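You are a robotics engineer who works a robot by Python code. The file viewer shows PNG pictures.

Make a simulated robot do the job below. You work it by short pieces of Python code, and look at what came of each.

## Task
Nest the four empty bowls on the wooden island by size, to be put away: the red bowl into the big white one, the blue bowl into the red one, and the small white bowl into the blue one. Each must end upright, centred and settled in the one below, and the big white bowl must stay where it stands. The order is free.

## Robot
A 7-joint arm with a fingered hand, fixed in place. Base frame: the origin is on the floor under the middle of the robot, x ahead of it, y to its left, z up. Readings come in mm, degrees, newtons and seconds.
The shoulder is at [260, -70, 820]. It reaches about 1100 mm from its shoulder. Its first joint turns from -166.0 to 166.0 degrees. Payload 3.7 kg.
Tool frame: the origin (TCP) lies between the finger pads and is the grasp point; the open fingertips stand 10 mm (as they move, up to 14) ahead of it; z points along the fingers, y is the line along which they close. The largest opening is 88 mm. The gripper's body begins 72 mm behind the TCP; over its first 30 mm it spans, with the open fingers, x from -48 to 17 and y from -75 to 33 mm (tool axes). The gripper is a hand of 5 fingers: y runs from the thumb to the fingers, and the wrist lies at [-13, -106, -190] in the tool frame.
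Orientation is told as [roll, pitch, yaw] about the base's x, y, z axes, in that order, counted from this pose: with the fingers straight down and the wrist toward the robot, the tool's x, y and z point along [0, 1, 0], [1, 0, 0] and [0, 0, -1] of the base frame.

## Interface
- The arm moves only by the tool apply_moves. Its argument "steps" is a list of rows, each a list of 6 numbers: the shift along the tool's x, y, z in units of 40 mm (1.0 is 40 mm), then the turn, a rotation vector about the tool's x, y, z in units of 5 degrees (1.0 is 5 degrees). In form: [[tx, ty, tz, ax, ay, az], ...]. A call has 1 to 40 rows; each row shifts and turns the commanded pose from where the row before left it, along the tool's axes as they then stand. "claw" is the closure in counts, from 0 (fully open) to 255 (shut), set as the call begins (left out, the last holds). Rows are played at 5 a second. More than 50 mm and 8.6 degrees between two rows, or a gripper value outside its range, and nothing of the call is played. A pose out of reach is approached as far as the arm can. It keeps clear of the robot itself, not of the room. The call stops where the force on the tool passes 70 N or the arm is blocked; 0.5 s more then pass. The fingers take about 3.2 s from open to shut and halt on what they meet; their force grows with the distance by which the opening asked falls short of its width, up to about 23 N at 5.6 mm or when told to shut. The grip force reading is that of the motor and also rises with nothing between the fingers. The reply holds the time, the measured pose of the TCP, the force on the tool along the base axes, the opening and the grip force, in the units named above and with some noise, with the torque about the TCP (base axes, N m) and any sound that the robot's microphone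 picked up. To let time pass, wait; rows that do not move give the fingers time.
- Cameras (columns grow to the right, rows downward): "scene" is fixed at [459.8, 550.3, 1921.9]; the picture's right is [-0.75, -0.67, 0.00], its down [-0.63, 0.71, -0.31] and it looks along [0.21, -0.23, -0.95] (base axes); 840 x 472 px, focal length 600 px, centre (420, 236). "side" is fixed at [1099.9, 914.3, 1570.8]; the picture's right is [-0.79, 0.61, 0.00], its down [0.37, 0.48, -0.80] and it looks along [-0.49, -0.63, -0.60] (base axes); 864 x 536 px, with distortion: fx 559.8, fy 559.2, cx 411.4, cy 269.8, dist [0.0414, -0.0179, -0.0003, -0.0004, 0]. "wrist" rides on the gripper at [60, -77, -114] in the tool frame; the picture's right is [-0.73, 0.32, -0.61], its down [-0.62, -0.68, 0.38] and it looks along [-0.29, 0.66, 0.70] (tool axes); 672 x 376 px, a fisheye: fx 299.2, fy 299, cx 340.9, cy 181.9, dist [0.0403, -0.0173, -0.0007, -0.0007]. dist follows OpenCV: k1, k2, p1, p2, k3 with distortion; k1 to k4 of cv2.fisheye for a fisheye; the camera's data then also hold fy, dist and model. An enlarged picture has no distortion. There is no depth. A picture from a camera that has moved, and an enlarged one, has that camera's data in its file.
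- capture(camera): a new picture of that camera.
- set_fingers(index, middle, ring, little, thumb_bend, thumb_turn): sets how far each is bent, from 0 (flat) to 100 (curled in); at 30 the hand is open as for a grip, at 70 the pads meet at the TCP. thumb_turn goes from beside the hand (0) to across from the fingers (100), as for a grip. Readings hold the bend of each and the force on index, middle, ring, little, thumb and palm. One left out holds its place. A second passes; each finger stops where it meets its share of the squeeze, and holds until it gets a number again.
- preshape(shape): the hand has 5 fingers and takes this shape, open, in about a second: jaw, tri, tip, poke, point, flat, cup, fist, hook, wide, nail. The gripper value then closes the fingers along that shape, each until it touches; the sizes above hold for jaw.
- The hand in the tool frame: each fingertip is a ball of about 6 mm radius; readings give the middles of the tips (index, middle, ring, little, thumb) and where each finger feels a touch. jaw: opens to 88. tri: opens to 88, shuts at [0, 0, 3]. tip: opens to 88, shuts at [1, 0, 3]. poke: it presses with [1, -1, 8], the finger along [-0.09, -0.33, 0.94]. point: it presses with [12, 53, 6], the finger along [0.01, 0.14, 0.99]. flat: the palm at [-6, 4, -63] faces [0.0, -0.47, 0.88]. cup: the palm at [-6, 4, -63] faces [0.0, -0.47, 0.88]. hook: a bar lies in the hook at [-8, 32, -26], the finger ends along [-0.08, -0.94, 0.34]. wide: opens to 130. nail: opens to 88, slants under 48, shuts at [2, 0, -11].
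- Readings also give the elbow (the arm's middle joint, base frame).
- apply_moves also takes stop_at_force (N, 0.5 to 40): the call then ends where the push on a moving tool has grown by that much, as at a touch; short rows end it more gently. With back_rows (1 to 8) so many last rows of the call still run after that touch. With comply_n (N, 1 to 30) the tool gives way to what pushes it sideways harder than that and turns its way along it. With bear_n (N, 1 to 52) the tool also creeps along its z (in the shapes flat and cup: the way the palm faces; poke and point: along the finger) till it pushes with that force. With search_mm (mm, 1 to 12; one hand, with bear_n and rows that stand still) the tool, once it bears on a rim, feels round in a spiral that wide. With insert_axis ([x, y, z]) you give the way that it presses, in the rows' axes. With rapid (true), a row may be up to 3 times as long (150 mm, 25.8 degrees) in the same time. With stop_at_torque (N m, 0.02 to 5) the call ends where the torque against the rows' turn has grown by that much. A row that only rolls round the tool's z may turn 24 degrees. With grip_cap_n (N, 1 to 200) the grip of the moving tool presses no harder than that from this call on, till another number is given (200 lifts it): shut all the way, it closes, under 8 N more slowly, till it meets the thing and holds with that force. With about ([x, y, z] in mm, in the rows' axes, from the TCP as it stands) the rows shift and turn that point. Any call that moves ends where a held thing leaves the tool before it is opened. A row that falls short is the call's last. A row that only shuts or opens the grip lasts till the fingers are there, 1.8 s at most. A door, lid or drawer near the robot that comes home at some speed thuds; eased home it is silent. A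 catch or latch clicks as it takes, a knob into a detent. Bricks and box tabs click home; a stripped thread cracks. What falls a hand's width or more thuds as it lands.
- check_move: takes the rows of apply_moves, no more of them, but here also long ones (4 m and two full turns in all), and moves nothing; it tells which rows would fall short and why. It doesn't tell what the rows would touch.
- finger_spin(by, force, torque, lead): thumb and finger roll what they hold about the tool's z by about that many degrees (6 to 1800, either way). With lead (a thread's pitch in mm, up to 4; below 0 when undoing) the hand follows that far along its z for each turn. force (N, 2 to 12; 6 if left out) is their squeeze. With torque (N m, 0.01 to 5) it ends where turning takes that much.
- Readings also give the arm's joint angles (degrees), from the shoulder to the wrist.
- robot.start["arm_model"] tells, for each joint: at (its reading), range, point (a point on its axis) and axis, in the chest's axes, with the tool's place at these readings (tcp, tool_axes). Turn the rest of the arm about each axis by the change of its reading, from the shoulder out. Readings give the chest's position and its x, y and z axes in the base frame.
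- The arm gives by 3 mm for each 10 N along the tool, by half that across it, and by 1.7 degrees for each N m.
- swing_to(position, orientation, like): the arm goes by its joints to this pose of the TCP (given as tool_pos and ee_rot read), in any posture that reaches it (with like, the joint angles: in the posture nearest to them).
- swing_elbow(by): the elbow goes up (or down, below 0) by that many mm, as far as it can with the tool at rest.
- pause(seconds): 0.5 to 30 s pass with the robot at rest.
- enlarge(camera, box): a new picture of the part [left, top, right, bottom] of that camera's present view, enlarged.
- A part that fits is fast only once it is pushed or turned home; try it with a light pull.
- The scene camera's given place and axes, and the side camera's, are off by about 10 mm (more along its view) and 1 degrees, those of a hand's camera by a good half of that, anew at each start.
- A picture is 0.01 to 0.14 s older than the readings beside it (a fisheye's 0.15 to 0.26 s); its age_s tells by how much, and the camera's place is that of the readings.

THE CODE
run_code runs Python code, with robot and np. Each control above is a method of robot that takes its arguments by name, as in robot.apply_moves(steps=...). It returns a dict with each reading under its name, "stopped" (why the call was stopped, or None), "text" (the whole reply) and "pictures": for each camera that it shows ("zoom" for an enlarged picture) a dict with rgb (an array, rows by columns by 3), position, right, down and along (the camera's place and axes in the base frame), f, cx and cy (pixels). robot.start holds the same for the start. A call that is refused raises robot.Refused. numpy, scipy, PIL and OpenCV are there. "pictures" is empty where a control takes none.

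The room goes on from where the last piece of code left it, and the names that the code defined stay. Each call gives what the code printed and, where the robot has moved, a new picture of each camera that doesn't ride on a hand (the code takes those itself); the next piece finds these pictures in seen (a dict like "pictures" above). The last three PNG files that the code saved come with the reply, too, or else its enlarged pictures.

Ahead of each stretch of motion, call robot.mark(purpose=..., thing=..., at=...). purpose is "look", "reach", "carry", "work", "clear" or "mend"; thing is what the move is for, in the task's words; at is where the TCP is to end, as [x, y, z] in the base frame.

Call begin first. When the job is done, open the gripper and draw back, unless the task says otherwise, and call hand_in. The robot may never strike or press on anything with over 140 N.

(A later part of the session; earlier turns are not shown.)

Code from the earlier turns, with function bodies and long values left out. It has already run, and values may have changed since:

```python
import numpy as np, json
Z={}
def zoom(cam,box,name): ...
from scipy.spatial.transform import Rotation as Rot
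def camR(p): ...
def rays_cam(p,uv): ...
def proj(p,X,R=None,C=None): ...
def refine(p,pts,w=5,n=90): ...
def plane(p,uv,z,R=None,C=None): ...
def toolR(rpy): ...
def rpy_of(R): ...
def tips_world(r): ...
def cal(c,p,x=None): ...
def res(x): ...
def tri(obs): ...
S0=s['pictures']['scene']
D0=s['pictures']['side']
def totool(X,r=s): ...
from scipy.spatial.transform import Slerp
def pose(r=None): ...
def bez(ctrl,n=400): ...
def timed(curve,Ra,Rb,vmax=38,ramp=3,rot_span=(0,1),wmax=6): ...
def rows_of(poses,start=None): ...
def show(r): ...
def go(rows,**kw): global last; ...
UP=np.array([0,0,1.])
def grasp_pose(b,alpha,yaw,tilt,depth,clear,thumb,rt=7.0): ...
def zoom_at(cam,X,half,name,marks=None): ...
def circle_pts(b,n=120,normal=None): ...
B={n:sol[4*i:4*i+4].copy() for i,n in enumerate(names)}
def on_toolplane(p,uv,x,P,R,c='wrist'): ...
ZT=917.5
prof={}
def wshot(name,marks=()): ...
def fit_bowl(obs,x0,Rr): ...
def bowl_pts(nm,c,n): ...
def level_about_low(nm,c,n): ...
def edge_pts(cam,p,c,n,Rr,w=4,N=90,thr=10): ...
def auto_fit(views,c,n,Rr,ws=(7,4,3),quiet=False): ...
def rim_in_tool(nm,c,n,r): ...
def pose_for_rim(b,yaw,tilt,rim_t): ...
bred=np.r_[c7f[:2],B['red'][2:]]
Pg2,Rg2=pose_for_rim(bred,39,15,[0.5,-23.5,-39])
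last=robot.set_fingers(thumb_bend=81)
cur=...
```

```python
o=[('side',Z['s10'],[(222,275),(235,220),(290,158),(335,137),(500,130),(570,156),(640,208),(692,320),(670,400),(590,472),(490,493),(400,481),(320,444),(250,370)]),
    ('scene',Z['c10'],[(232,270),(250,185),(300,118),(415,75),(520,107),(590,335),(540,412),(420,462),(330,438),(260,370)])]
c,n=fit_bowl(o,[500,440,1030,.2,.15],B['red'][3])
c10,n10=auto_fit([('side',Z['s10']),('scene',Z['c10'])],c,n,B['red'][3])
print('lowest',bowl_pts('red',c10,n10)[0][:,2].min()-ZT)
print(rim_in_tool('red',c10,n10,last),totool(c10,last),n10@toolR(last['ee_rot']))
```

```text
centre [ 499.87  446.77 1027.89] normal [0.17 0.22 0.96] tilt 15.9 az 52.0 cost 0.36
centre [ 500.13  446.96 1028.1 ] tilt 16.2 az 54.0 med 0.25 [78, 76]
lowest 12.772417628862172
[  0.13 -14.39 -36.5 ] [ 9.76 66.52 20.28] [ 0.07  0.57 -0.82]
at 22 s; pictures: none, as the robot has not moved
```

```python
for h in (3,6,9,12):
    for c,p,uv in (('side',Z['side_big'],[(318,345),(430,253),(535,345),(430,440)]),('scene',Z['scene_big'],[(377,255),(455,178),(533,255),(455,335)])):
        print(h,c,np.hypot(*(plane(p,np.array(uv)+.5,ZT+h,*cal(c,p))[:,:2]-B['big'][:2]).T))
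def surf(nm,c,n):
    a,b,d=bowl_pts(nm,c,n); d=d[::3]
    return np.vstack([a*(1-t)+b*t for t in np.linspace(0,1,6)]+[b*(1-t)+d*t for t in np.linspace(0,1,6)]+[a.mean(0)*(1-t)+a*t for t in (0,.33,.66)])
def dist_to_bowl(X,nm,c):
    H=B[nm][2]-ZT; r0,r1,h1=prof[nm]; zb=c[2]-H
    poly=np.array([[0,zb+8],[r0-4,zb+8],[r1-3,zb+h1+2],[B[nm][3]-3,c[2]],[B[nm][3],c[2]],[r1,zb+h1],[r0,zb]])
    q=np.c_[np.hypot(*(X[:,:2]-c[:2]).T),X[:,2]]; dm=np.full(len(q),1e9)
    for a,b in zip(poly[:-1],poly[1:]):
        t=np.clip((q-a)@(b-a)/((b-a)@(b-a)),0,1); dm=np.minimum(dm,np.linalg.norm(q-a-t[:,None]*(b-a),axis=1))
    return dm
def landing(nm,ct,nt,Rland,target):
    # hand position at which the hanging bowl's lowest foot point touches so that rocking flat ends at target (rim centre)
    c=Rland@ct; n=Rland@nt; piv,rv=level_about_low(nm,c,n)
    cf=piv+Rot.from_rotvec(rv).apply(c-piv); P=np.array(target)-cf
    return P,piv+P,rv
ct=(c10-cur[0])@cur[1]; nt=n10@cur[1]
Rland=toolR([0,-26,39]); tgt=np.r_[B['big'][:2],B['red'][2]+9]
Pland,piv,rv=landing('red',ct,nt,Rland,tgt); print(Pland,piv,np.degrees(np.linalg.norm(rv)))
Ph=Pland+[0,0,30]
Pa=cur[0]; hi=1190
ctrl=[Pa,np.r_[Pa[:2]+.03*(Ph-Pa)[:2],hi-55],np.r_[(.55*Pa+.45*Ph)[:2],hi-20],np.r_[Ph[:2],hi],Ph]
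ps=timed(bez(ctrl),cur[1],Rland,vmax=28,ramp=4)
for P,R in ps: print(P,dist_to_bowl(surf('red',P+R@ct,R@nt),'big',B['big'][:3]).min().round(1))
print(robot.check_move(steps=rows_of(ps,cur))['text'])
```

```text
3 side [55.57 63.02 57.63 50.48]
3 scene [57.11 58.22 52.89 54.08]
6 side [55.34 60.63 57.14 52.33]
6 scene [56.15 57.33 53.49 54.59]
9 side [55.19 58.24 56.72 54.19]
9 scene [55.19 56.45 54.09 55.12]
12 side [55.12 55.84 56.39 56.05]
12 scene [54.24 55.58 54.7  55.65]
[ 760.99  530.76 1009.09] [822.32 609.56 926.5 ] 9.569403600502541
[ 452.57  395.36 1026.85] 99.3
[ 453.88  395.93 1036.08] 97.4
[ 458.33  397.89 1053.09] 94.2
[ 468.66  402.42 1074.73] 90.7
[ 484.78  409.5  1095.2 ] 87.5
[ 504.28  418.06 1111.81] 79.8
[ 525.9   427.55 1124.98] 69.0
[ 548.82  437.61 1135.19] 61.7
[ 572.57  448.04 1142.81] 52.4
[ 596.87  458.71 1148.01] 44.6
[ 621.5   469.52 1150.79] 46.2
[ 646.25  480.39 1150.96] 49.0
[ 670.87  491.2  1148.12] 50.7
[ 694.87  501.74 1141.59] 51.3
[ 717.37  511.62 1130.39] 53.0
[ 736.73  520.11 1113.65] 58.4
[ 750.85  526.31 1091.56] 51.1
[ 758.21  529.54 1068.51] 37.4
[ 760.57  530.58 1051.01] 27.1
[ 760.97  530.76 1041.68] 21.9
[ 760.99  530.76 1039.09] 20.7
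every row is in reach
fingertips at the last pose, as now bent (base frame): [[746.0, 525.0, 1047.0], [755.0, 515.0, 1053.0], [792.0, 527.0, 1051.0], [798.0, 515.0, 1060.0], [746.0, 517.0, 1026.0]]
at 22 s; pictures: scene, side
```

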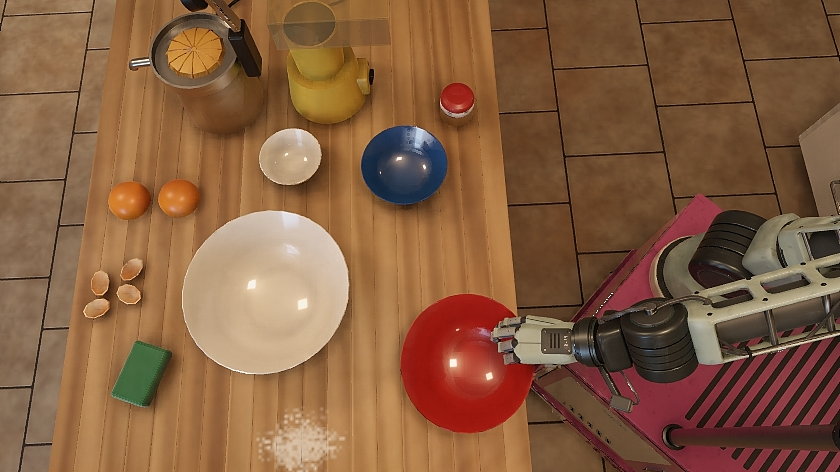

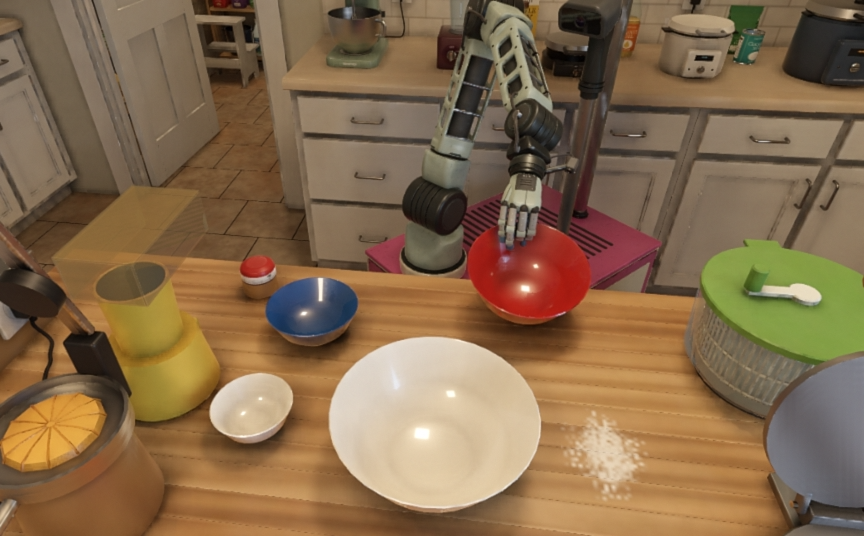

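```python
Ph=Pland+[0,0,35]; ctrl[-1]=Ph
ps=timed(bez(ctrl),cur[1],Rland,vmax=28,ramp=4)
robot.mark(purpose='carry',thing='red bowl',at=[float(v) for v in Ph])
go(rows_of(ps,cur)); cur=ps[-1]
cp,np_=cur[0]+cur[1]@ct,cur[1]@nt
mk=np.vstack([circle_pts(np.r_[cp,B['red'][3]],60,normal=np_),circle_pts(B['big'],60)])
wshot('w11',[mk])
zoom_at('side',B['big'][:3],110,'s11',mk); zoom_at('scene',B['big'][:3],95,'c11',mk);
```

```text
stopped None
clock 27.5
tool_pos [761.8, 530.6, 1044.8]
ee_rot [-0.1, -25.7, 39.3]
wrist_force [0.0, 0.1, -4.9]
torque [-0.21, 0.17, -0.02]
gripper_width 8.3
grasp_force 18.0
shape fingers
bend [80.0, 82.0, 53.0, 53.0, 70.0, 100.0]
finger forces [7.7, 9.4, 0.0, 0.0, 18.2, 0.0]
fingertips [[4.1, -8.7, -13.5], [-8.7, -6.6, -17.9], [-22.7, 25.6, 0.3], [-36.3, 26.4, -10.2], [-1.2, -24.1, 4.2]]
touch [[3.6, -12.9, -13.4], [-5.9, -12.0, -16.1], None, None, [-2.2, -21.6, 5.0]]
joint angles [-21.1, 24.4, 43.8, 86.6, -75.8, 28.6, 68.3]
elbow [453.8, 35.2, 1235.7]
joints allow a turn about the tool's z of [120.0, -140.0]
at 27 s; pictures: scene, side, w11.png, s11.png, c11.png
```

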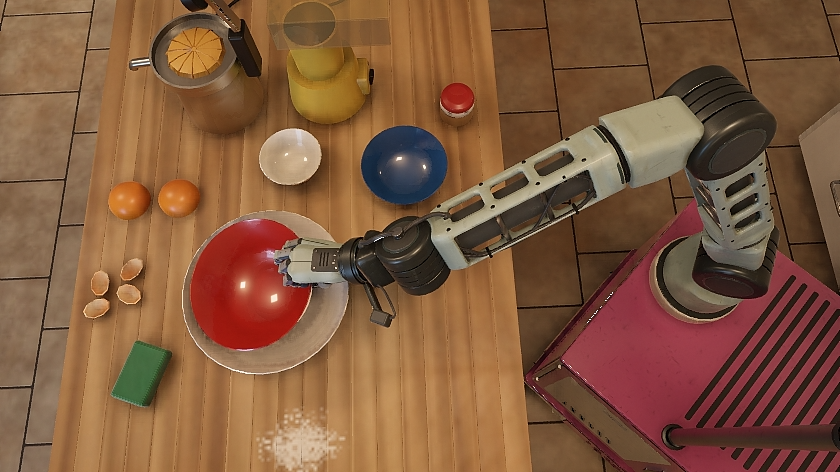

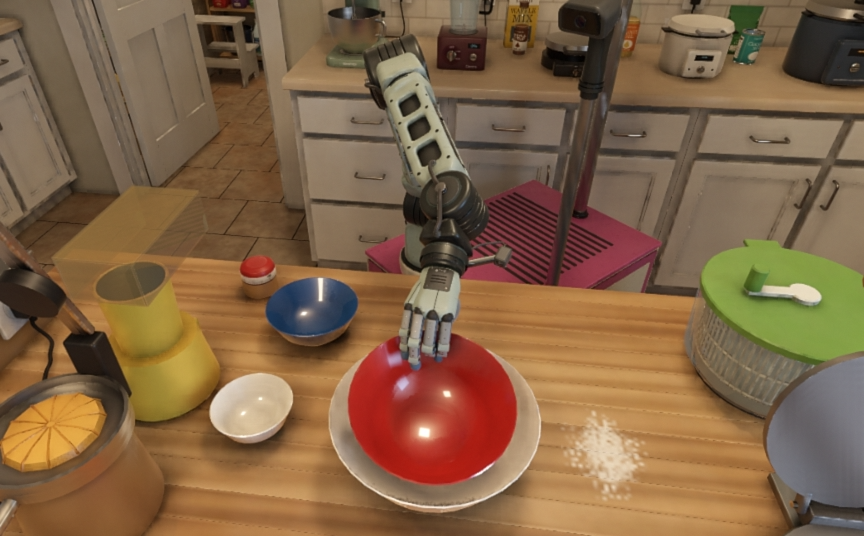

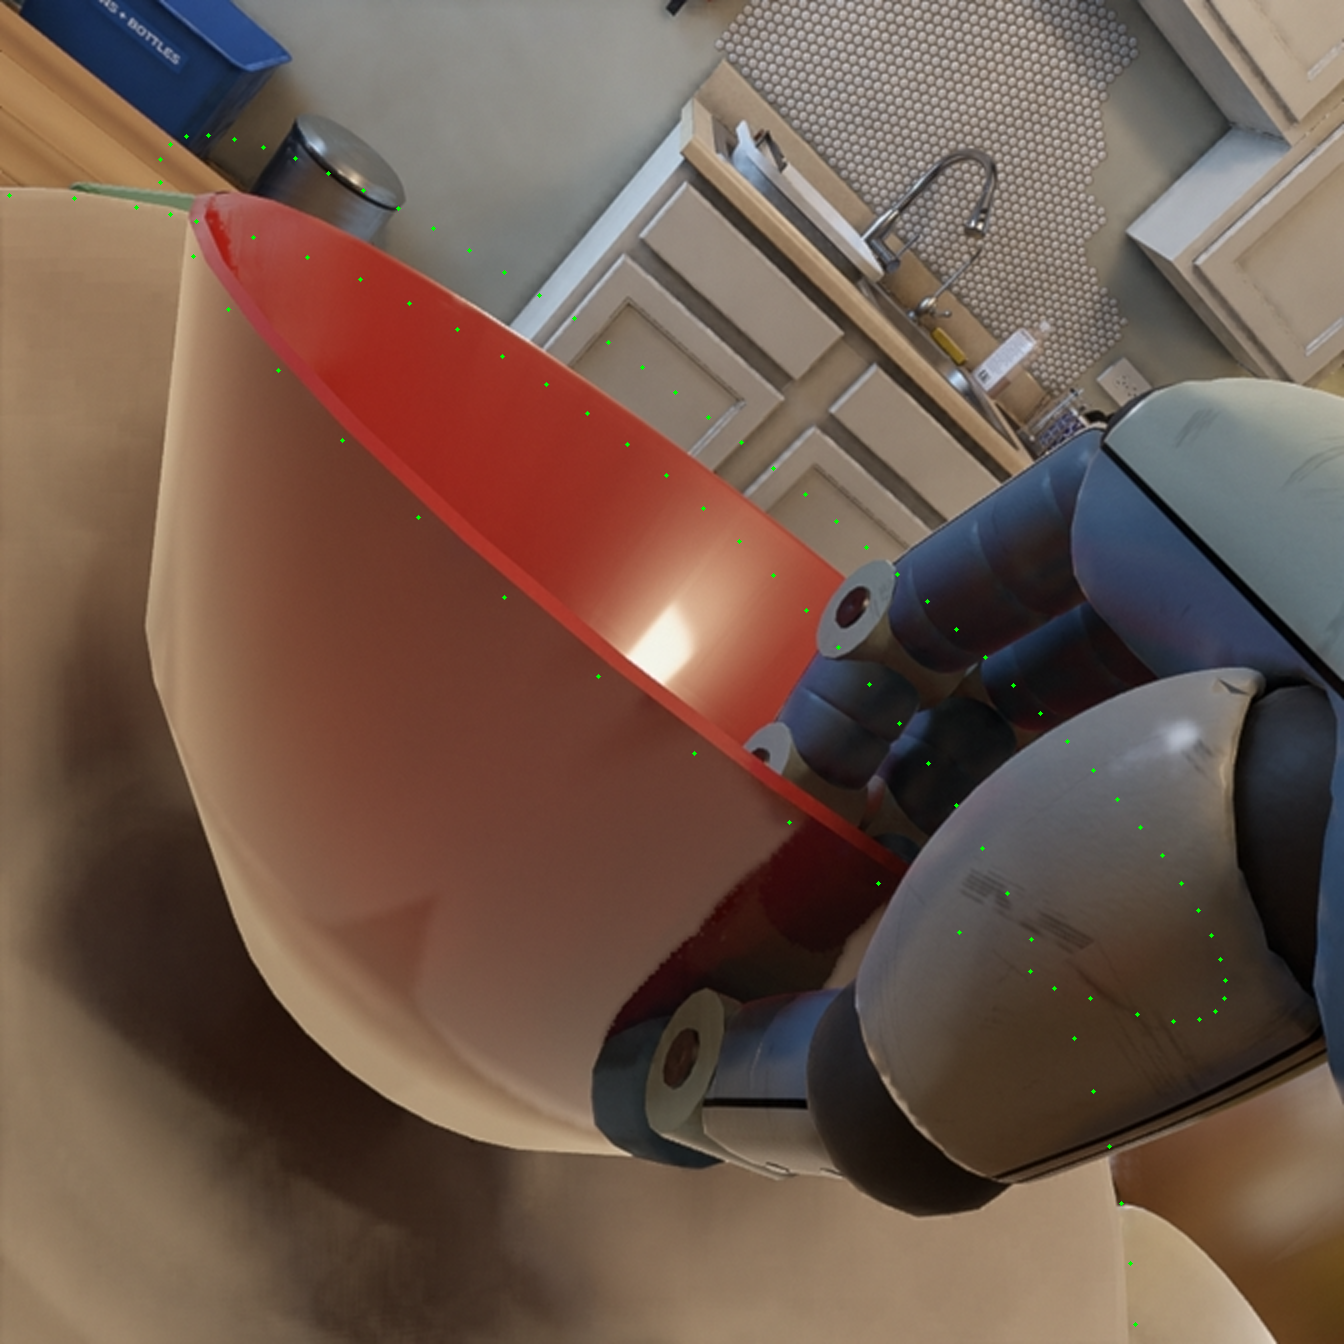

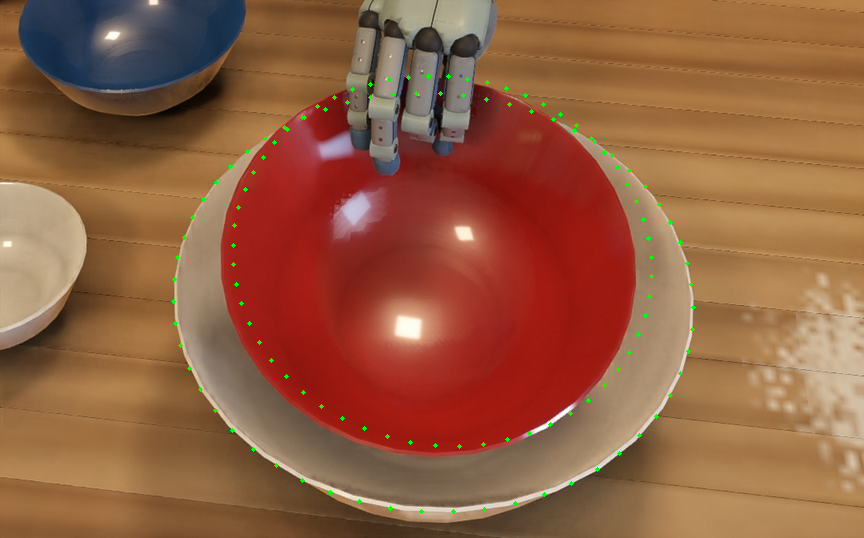

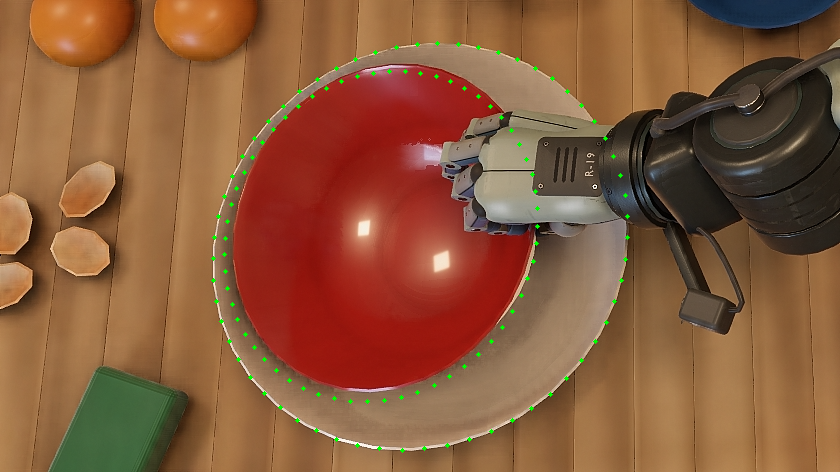

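```python
o=[('side',Z['s11'],[(221,265),(235,190),(290,122),(340,93),(500,92),(570,132),(620,200),(636,270),(615,360),(560,420),(430,455),(330,432),(250,357)]),
    ('scene',Z['c11'],[(233,240),(250,160),(300,98),(400,64),(480,88),(530,270),(480,348),(370,391),(290,367),(248,312)])]
c,n=fit_bowl(o,np.r_[cp,.1,.1],B['red'][3])
c11,n11=auto_fit([('side',Z['s11']),('scene',Z['c11'])],c,n,B['red'][3],ws=(4,3))
print(rim_in_tool('red',c11,n11,last),totool(c11,last),n11@toolR(last['ee_rot']))
ct=(c11-cur[0])@cur[1]; nt=n11@cur[1]
Rland=toolR([0,-27,39])
Pland,piv,rv=landing('red',ct,nt,Rland,tgt); print(cur[0],Pland,piv,np.degrees(np.linalg.norm(rv)))
X=surf('red',Pland+Rland@ct,Rland@nt); print(dist_to_bowl(X[X[:,2]>945],'big',B['big'][:3]).min())
```

```text
centre [ 812.1   577.48 1050.71] normal [0.08 0.19 0.98] tilt 12.0 az 68.0 cost 0.98
centre [ 812.8   577.28 1050.96] tilt 12.3 az 60.0 med 0.2 [82, 71]
[  0.56 -14.04 -35.83] [ 3.86 64.87 24.38] [ 0.07  0.6  -0.79]
[ 760.99  530.76 1044.09] [ 758.45  537.61 1014.2 ] [824.35 608.48 926.5 ] 11.324074555455695
3.2151677844347093
at 27 s; pictures: none, as the robot has not moved
```

```python
def land_and_rock(nm,ct,nt,Rland,Rend,tgt,g_t,n1=4,n2=5,extra=1.0):
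    Pland,piv,rv=landing(nm,ct,nt,Rland,tgt); g_t=np.array(g_t,float)
    sp=Slerp([0,1],Rot.from_matrix([cur[1],Rland])); ps=[]
    for k in range(1,n1+1):
        f=k/n1; g=1-(1-f)**1.6
        ps.append((cur[0]+(Pland-cur[0])*[g,g,f],sp(g).as_matrix()))
    G=Pland+Rland@g_t; sp=Slerp([0,1],Rot.from_matrix([Rland,Rend]))
    for k in range(1,n2+1):
        f=1-(1-k/n2)**1.3; Rf=sp(k/n2).as_matrix()
        ps.append((piv+Rot.from_rotvec(rv*f).apply(G-piv)-UP*extra*f-Rf@g_t,Rf))
    return ps
ps=land_and_rock('red',ct,nt,toolR([0,-27.5,39]),toolR([0,-18,39]),tgt,[0,-17,-8])
for P,R in ps: print(P,rpy_of(R))
robot.mark(purpose='carry',thing='red bowl',at=[float(v) for v in ps[-1][0]])
go(rows_of(ps,cur),stop_at_force=8); cur=ps[-1]
def look(tag,marks,X=None):
    X=B['big'][:3] if X is None else X
    wshot('w'+tag,[marks]); zoom_at('side',X,110,'s'+tag,marks); zoom_at('scene',X,95,'c'+tag,marks)
    return [('side',Z['s'+tag]),('scene',Z['c'+tag])]
V=look('12',np.vstack([circle_pts(np.r_[tgt,B['red'][3]],60),circle_pts(B['big'],60)]))
c12,n12=auto_fit(V,tgt,UP,B['red'][3],ws=(10,6,3)); auto_fit(V,B['big'][:3],UP,B['big'][3],ws=(3,));
```

```text
[ 759.84  533.11 1036.41] [ -0.   -26.55  39.  ]
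[ 758.9   535.03 1028.73] [ -0.   -27.01  39.  ]
[ 758.21  536.43 1021.05] [  0.   -27.34  39.  ]
[ 757.87  537.13 1013.37] [ -0.  -27.5  39. ]
[ 756.04  533.61 1007.08] [  0.  -25.6  39. ]
[ 754.43  530.54 1001.05] [ -0.  -23.7  39. ]
[753.06 527.93 995.41] [  0.  -21.8  39. ]
[751.94 525.81 990.41] [  0.  -19.9  39. ]
[751.18 524.42 986.75] [  0. -18.  39.]
stopped None
clock 31.0
tool_pos [750.2, 525.0, 987.4]
ee_rot [-0.1, -18.0, 39.2]
wrist_force [-0.4, 0.0, -1.6]
torque [-0.16, 0.17, 0.0]
gripper_width 6.9
grasp_force 17.7
shape fingers
bend [81.0, 84.0, 53.0, 53.0, 69.0, 100.0]
finger forces [4.9, 12.8, 0.0, 0.0, 18.5, 0.0]
fingertips [[2.6, -11.4, -15.0], [-8.0, -11.9, -22.1], [-22.7, 25.6, 0.3], [-36.3, 26.4, -10.2], [0.1, -21.9, 4.5]]
touch [[5.9, -15.9, -9.5], [-4.3, -18.3, -18.7], None, None, [0.4, -18.4, 4.1]]
joint angles [-20.7, 26.8, 45.0, 88.7, -69.8, 31.5, 63.6]
elbow [471.5, 38.8, 1223.7]
joints allow a turn about the tool's z of [130.0, -140.0]
centre [ 797.78  565.99 1017.94] tilt 1.8 az -125.0 med 0.27 [82, 82]
centre [ 801.36  568.12 1016.64] tilt 0.1 az -174.0 med 0.16 [83, 85]
at 31 s; pictures: scene, side, w12.png, s12.png, c12.png
```

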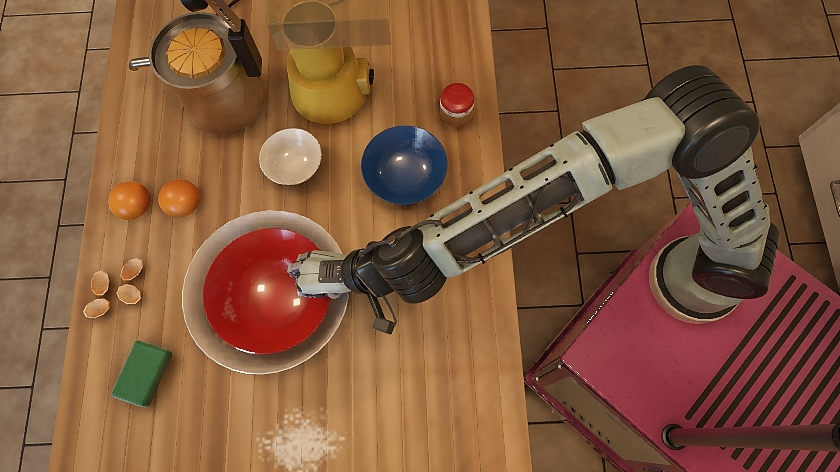

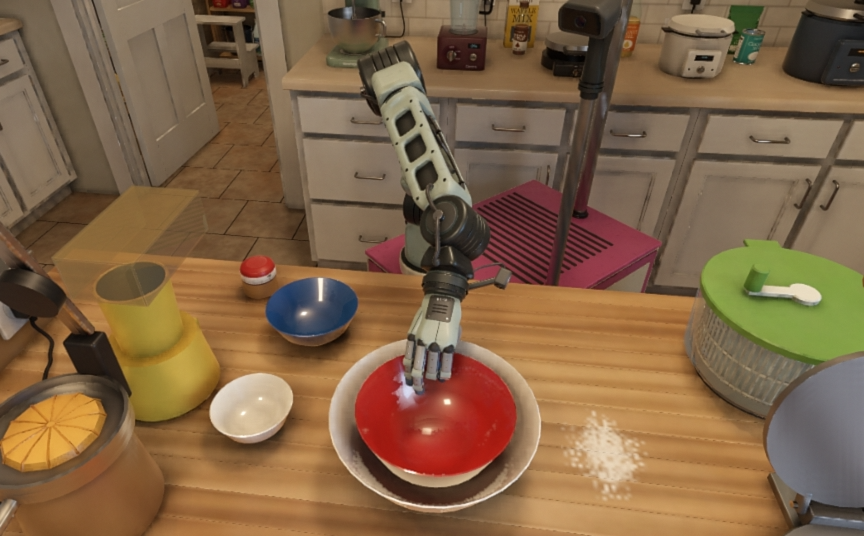

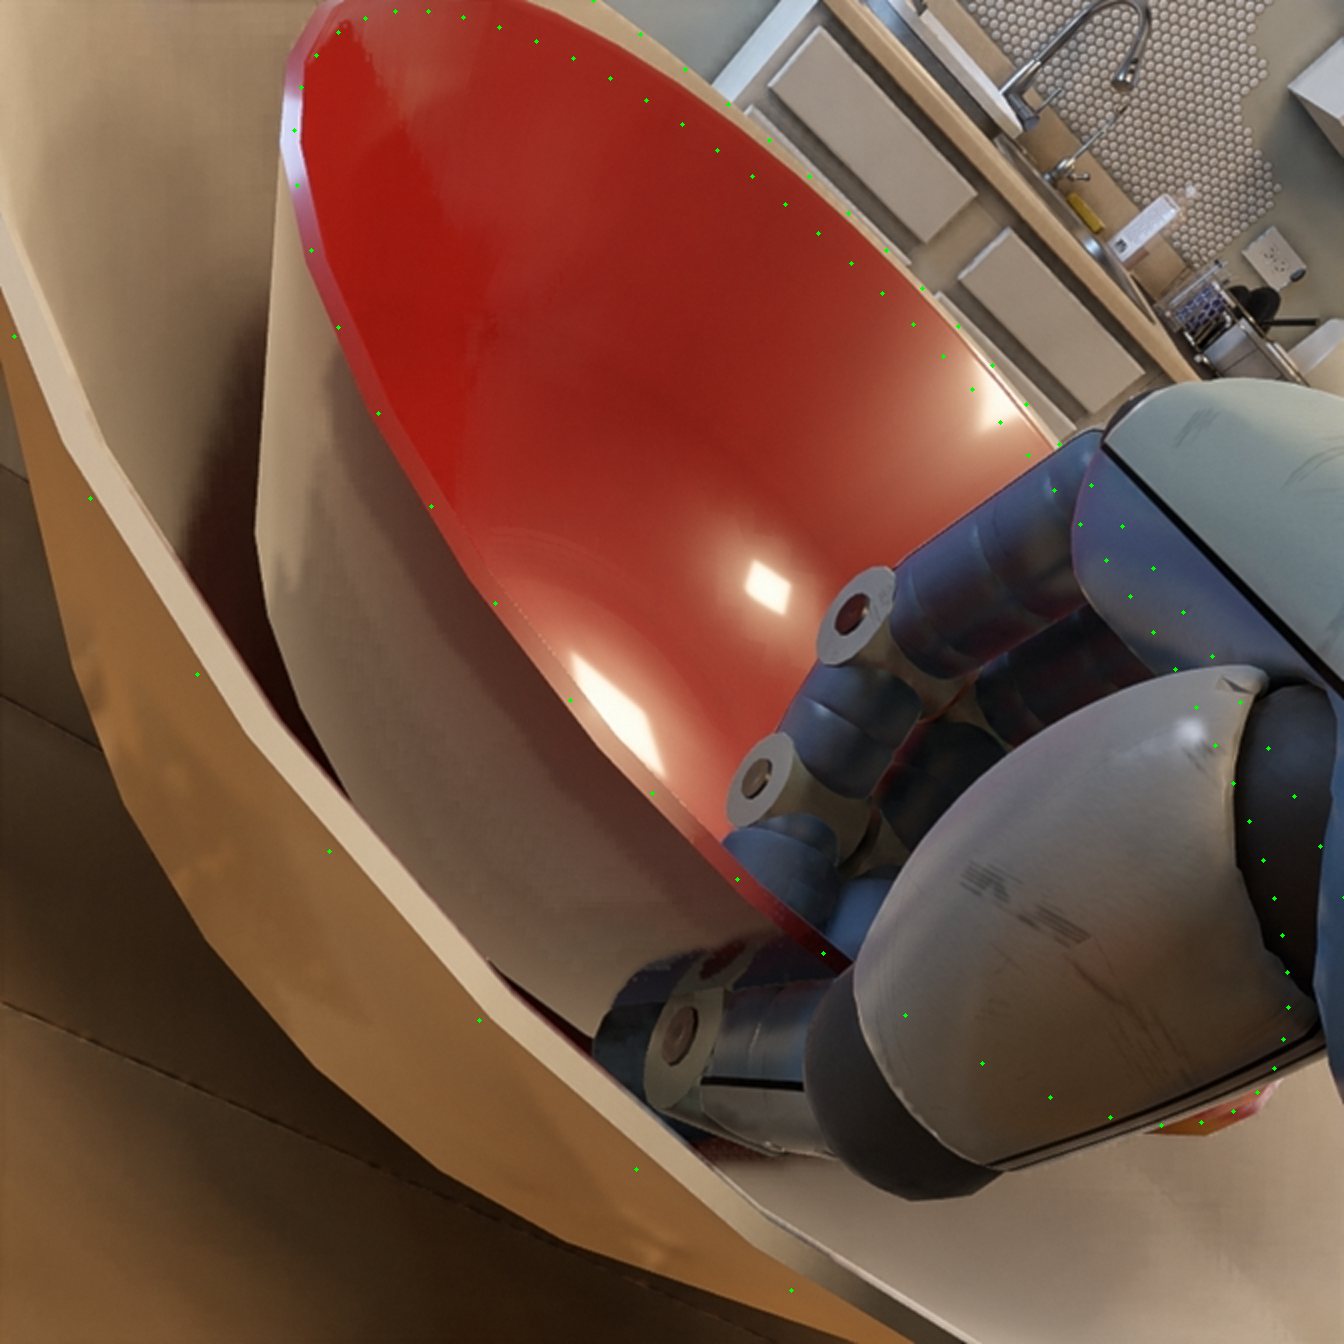

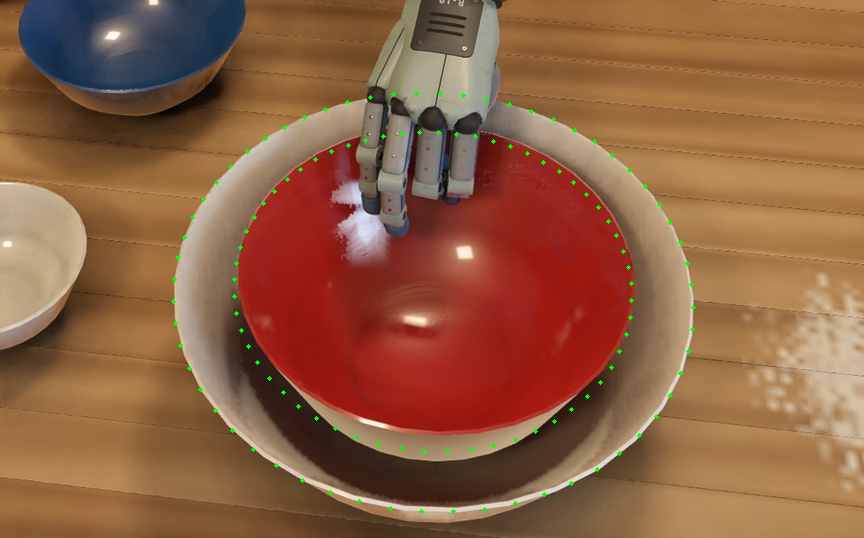

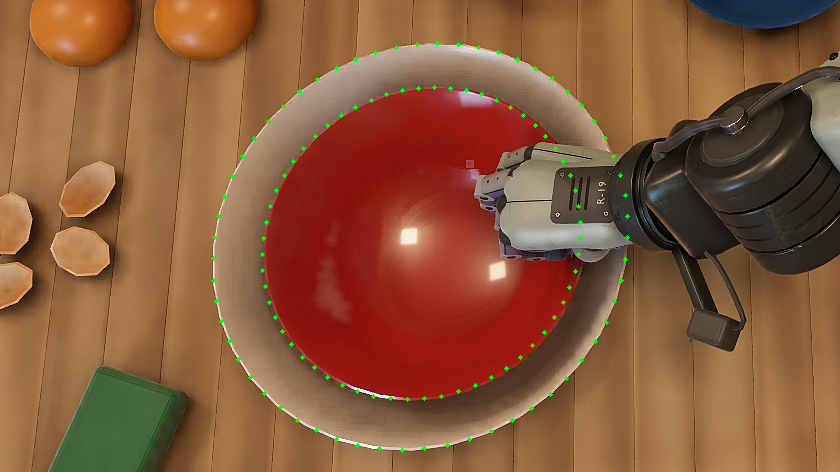

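```python
robot.mark(purpose='clear',thing='red bowl',at=[float(v) for v in cur[0]])
last=robot.set_fingers(index=60,middle=60,thumb_bend=55); show(last)
V=look('13',np.vstack([circle_pts(np.r_[tgt,B['red'][3]],60),circle_pts(B['big'],60)]))
cred,nred=auto_fit(V,tgt,UP,B['red'][3],ws=(8,5,3)); auto_fit(V,B['big'][:3],UP,B['big'][3],ws=(3,));
def chain(pts,rs,n=4):
    out=[]
    for (a,b),(ra,rb) in zip(zip(pts[:-1],pts[1:]),zip(rs[:-1],rs[1:])):
        for t in np.linspace(0,1,n): out.append(np.r_[np.array(a)*(1-t)+np.array(b)*t,ra*(1-t)+rb*t])
    return out
HT=np.array(chain([(0,-23.5,2.2),(0,-32,-15.5),(0,-32.5,-44),(0,-25,-64)],[7,7,10,15]))
HF=np.array(chain([(5,20,3.5),(5,33,-30),(5,23,-66)],[6,7,9])+chain([(-9,20,3.5),(-9,44,-30)],[6,7])+chain([(-23,25.6,0),(-23,42,-32)],[6,7])+chain([(-36,26,-10),(-38,30,-40),(-38,15,-68)],[6,7,9]))
def hand_clear(P,R,bowls,H):
    X=P+H[:,:3]@R.T
    return [round(float((dist_to_bowl(X,nm,np.array(c[:3]))-H[:,3]).min()),1) for nm,c in bowls]
def udir(yaw): return np.array([np.cos(np.radians(yaw)),np.sin(np.radians(yaw)),0])
def wdir(yaw,a): return np.sin(np.radians(a))*udir(yaw)-np.cos(np.radians(a))*UP
Pb,Rb=pose_for_rim(B['blue'],30,11,[0,-22.5,-26.5])
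Pbpre=Pb-wdir(30,24)*50-udir(30)*5
Pa=cur[0]; Pout=Pa-wdir(39,19)*45
curve=np.vstack([bez([Pa,Pout],60)[:-1],bez([Pout,Pout-wdir(39,19)*65,Pbpre-wdir(30,20)*75,Pbpre])])
psb=timed(curve,cur[1],Rb,vmax=38,ramp=4,rot_span=(0.05,1))
for P,R in psb: print(P,hand_clear(P,R,[('big',B['big']),('red',cred),('blue',B['blue'])],HT),hand_clear(P,R,[('big',B['big']),('red',cred),('blue',B['blue'])],HF))
```

```text
stopped None
clock 32.3
tool_pos [750.9, 524.7, 988.6]
ee_rot [-0.1, -17.7, 39.1]
wrist_force [2.6, 2.3, 2.2]
mean force [1.99, 1.63, 1.21]
torque [-0.13, 0.16, 0.03]
gripper_width 30.5
grasp_force 2.1
shape fingers
bend [61.0, 63.0, 53.0, 53.0, 55.0, 100.0]
finger forces [0.1, 0.1, 0.1, 0.1, 4.6, 0.0]
fingertips [[6.1, 16.1, 2.4], [-8.6, 14.7, 2.1], [-22.7, 25.6, 0.3], [-36.3, 26.4, -10.2], [-2.7, -29.2, 2.0]]
touch [None, None, None, None, [1.6, -46.8, -43.6]]
joint angles [-20.6, 27.0, 45.1, 88.4, -69.4, 31.7, 63.1]
elbow [473.5, 41.1, 1222.0]
centre [ 798.7   567.04 1016.59] tilt 0.4 az -97.0 med 0.3 [84, 81]
centre [ 801.11  567.95 1016.6 ] tilt 0.2 az -168.0 med 0.18 [82, 84]
[750.26 523.68 990.16] [4.1, -5.3, 172.7] [49.3, 25.5, 170.0]
[ 746.96  521.   1002.52] [5.8, -6.0, 174.0] [51.9, 27.3, 173.5]
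[ 740.69  515.93 1025.94] [11.0, -7.0, 177.1] [56.4, 33.0, 175.9]
[ 733.43  495.18 1050.3 ] [18.1, 24.2, 168.6] [51.3, 34.0, 168.3]
[ 728.9   459.4  1061.35] [35.3, 54.3, 145.3] [42.4, 41.9, 146.1]
[ 726.05  421.95 1065.77] [61.6, 85.2, 121.8] [47.5, 60.8, 124.0]
[ 724.21  384.17 1066.36] [91.6, 117.3, 101.0] [66.3, 88.0, 103.1]
[ 723.22  346.43 1063.89] [123.2, 150.0, 84.2] [93.6, 118.8, 87.0]
[ 723.14  309.01 1058.33] [155.5, 182.9, 71.4] [124.3, 151.2, 75.4]
[ 724.26  272.42 1048.83] [187.5, 215.4, 60.0] [155.9, 183.7, 65.8]
[ 727.08  241.54 1034.58] [214.9, 243.0, 47.3] [183.1, 211.2, 53.0]
[ 731.47  224.66 1017.4 ] [229.8, 258.0, 33.6] [196.5, 224.6, 36.8]
[ 735.05  221.96 1005.26] [232.1, 260.3, 23.2] [196.9, 225.2, 26.7]
[ 736.12  222.34 1001.83] [231.8, 259.9, 20.1] [196.0, 224.4, 24.5]
at 32 s; pictures: scene, side, w13.png, s13.png, c13.png
```

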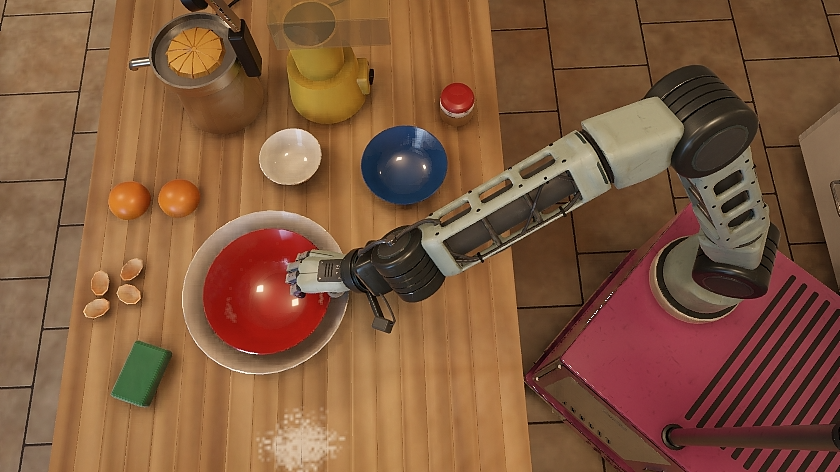

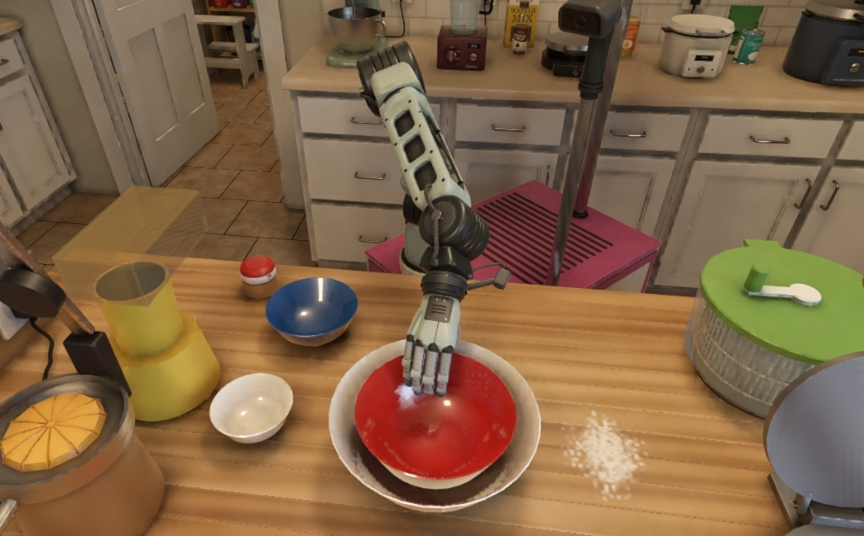

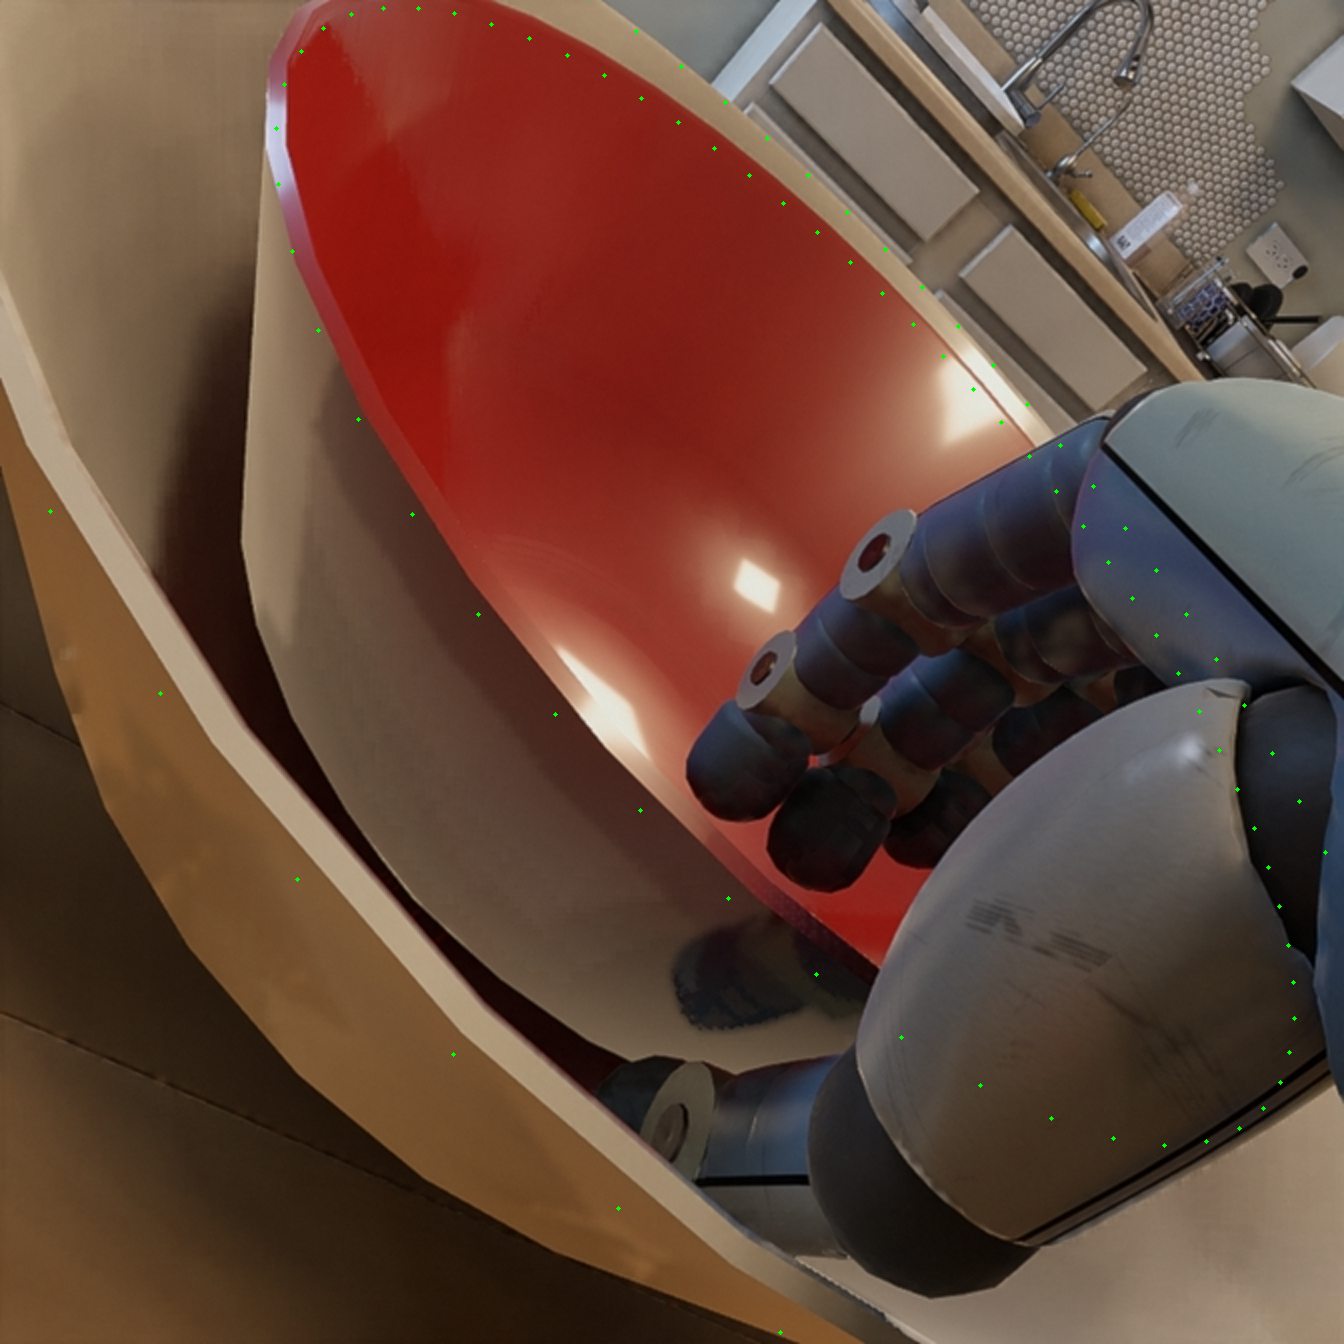

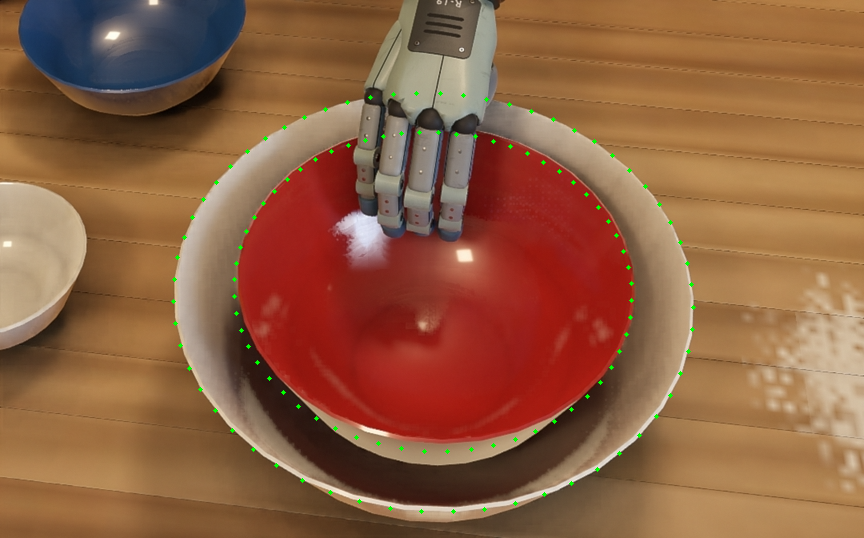

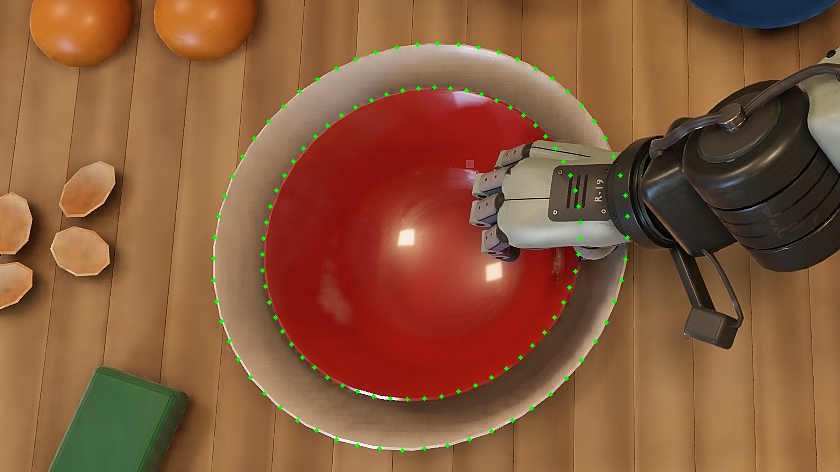

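```python
Pb,Rb=pose_for_rim(B['blue'],30,11,[0,-24,-27])
Pbpre=Pb-wdir(30,24)*50-udir(30)*3
Pa=cur[0]; Pout=Pa-wdir(39,20.5)*48
curve=np.vstack([bez([Pa,Pout],60)[:-1],bez([Pout,Pout-wdir(39,20.5)*65,Pbpre-wdir(30,20)*75,Pbpre])])
psb=timed(curve,cur[1],Rb,vmax=38,ramp=5,rot_span=(0.1,1))
robot.mark(purpose='reach',thing='blue bowl',at=[float(v) for v in Pbpre])
go(rows_of(psb,cur),claw=128); cur=psb[-1]
mk=np.vstack([circle_pts(B['blue'],90),tips_world(last)])
wshot('w14',[mk]); zoom_at('side',B['blue'][:3]+[0,0,15],55,'s14',mk); zoom_at('scene',B['blue'][:3],60,'c14',mk)
r14=last
def stack_views():
    out=[]
    for cam,half in (('side',110),('scene',95)):
        p0=S0 if cam=='scene' else D0; c=proj(p0,B['big'][:3],*cal(cam,p0))[0]; H,W=p0['rgb'].shape[:2]
        out.append((cam,robot.enlarge(camera=cam,box=[int(c[0]-half*1.5),int(c[1]-half),int(c[0]+half*1.5),int(min(H,c[1]+half))])['pictures']['zoom']))
    return out
V=stack_views(); cred,nred=auto_fit(V,cred,UP,B['red'][3],ws=(5,3)); cbig,_=auto_fit(V,B['big'][:3],UP,B['big'][3],ws=(3,))
```

```text
stopped None
clock 36.5
tool_pos [739.4, 226.4, 1000.7]
ee_rot [0.1, -11.2, 30.2]
wrist_force [0.5, -0.1, -0.3]
torque [-0.01, 0.01, 0.0]
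gripper_width 42.7
grasp_force 0.0
shape jaw
bend [50.0, 50.0, 50.0, 50.0, 51.0, 100.0]
finger forces [0.0, 0.0, 0.1, 0.1, 0.0, 0.0]
fingertips [[4.8, 27.0, 4.1], [-8.6, 28.5, 3.0], [-23.1, 27.7, 0.3], [-36.3, 30.6, -9.7], [0.4, -27.8, 3.4]]
joint angles [25.0, -3.8, 53.0, 114.8, 11.6, 19.5, -10.2]
elbow [267.4, -35.8, 1286.6]
joints allow a turn about the tool's z of [0.0, 0.0]
centre [ 798.77  567.15 1016.82] tilt 0.3 az -71.0 med 0.29 [87, 85]
centre [ 801.22  568.03 1016.63] tilt 0.1 az 176.0 med 0.2 [90, 90]
at 37 s; pictures: scene, side, w14.png, s14.png, c14.png
```

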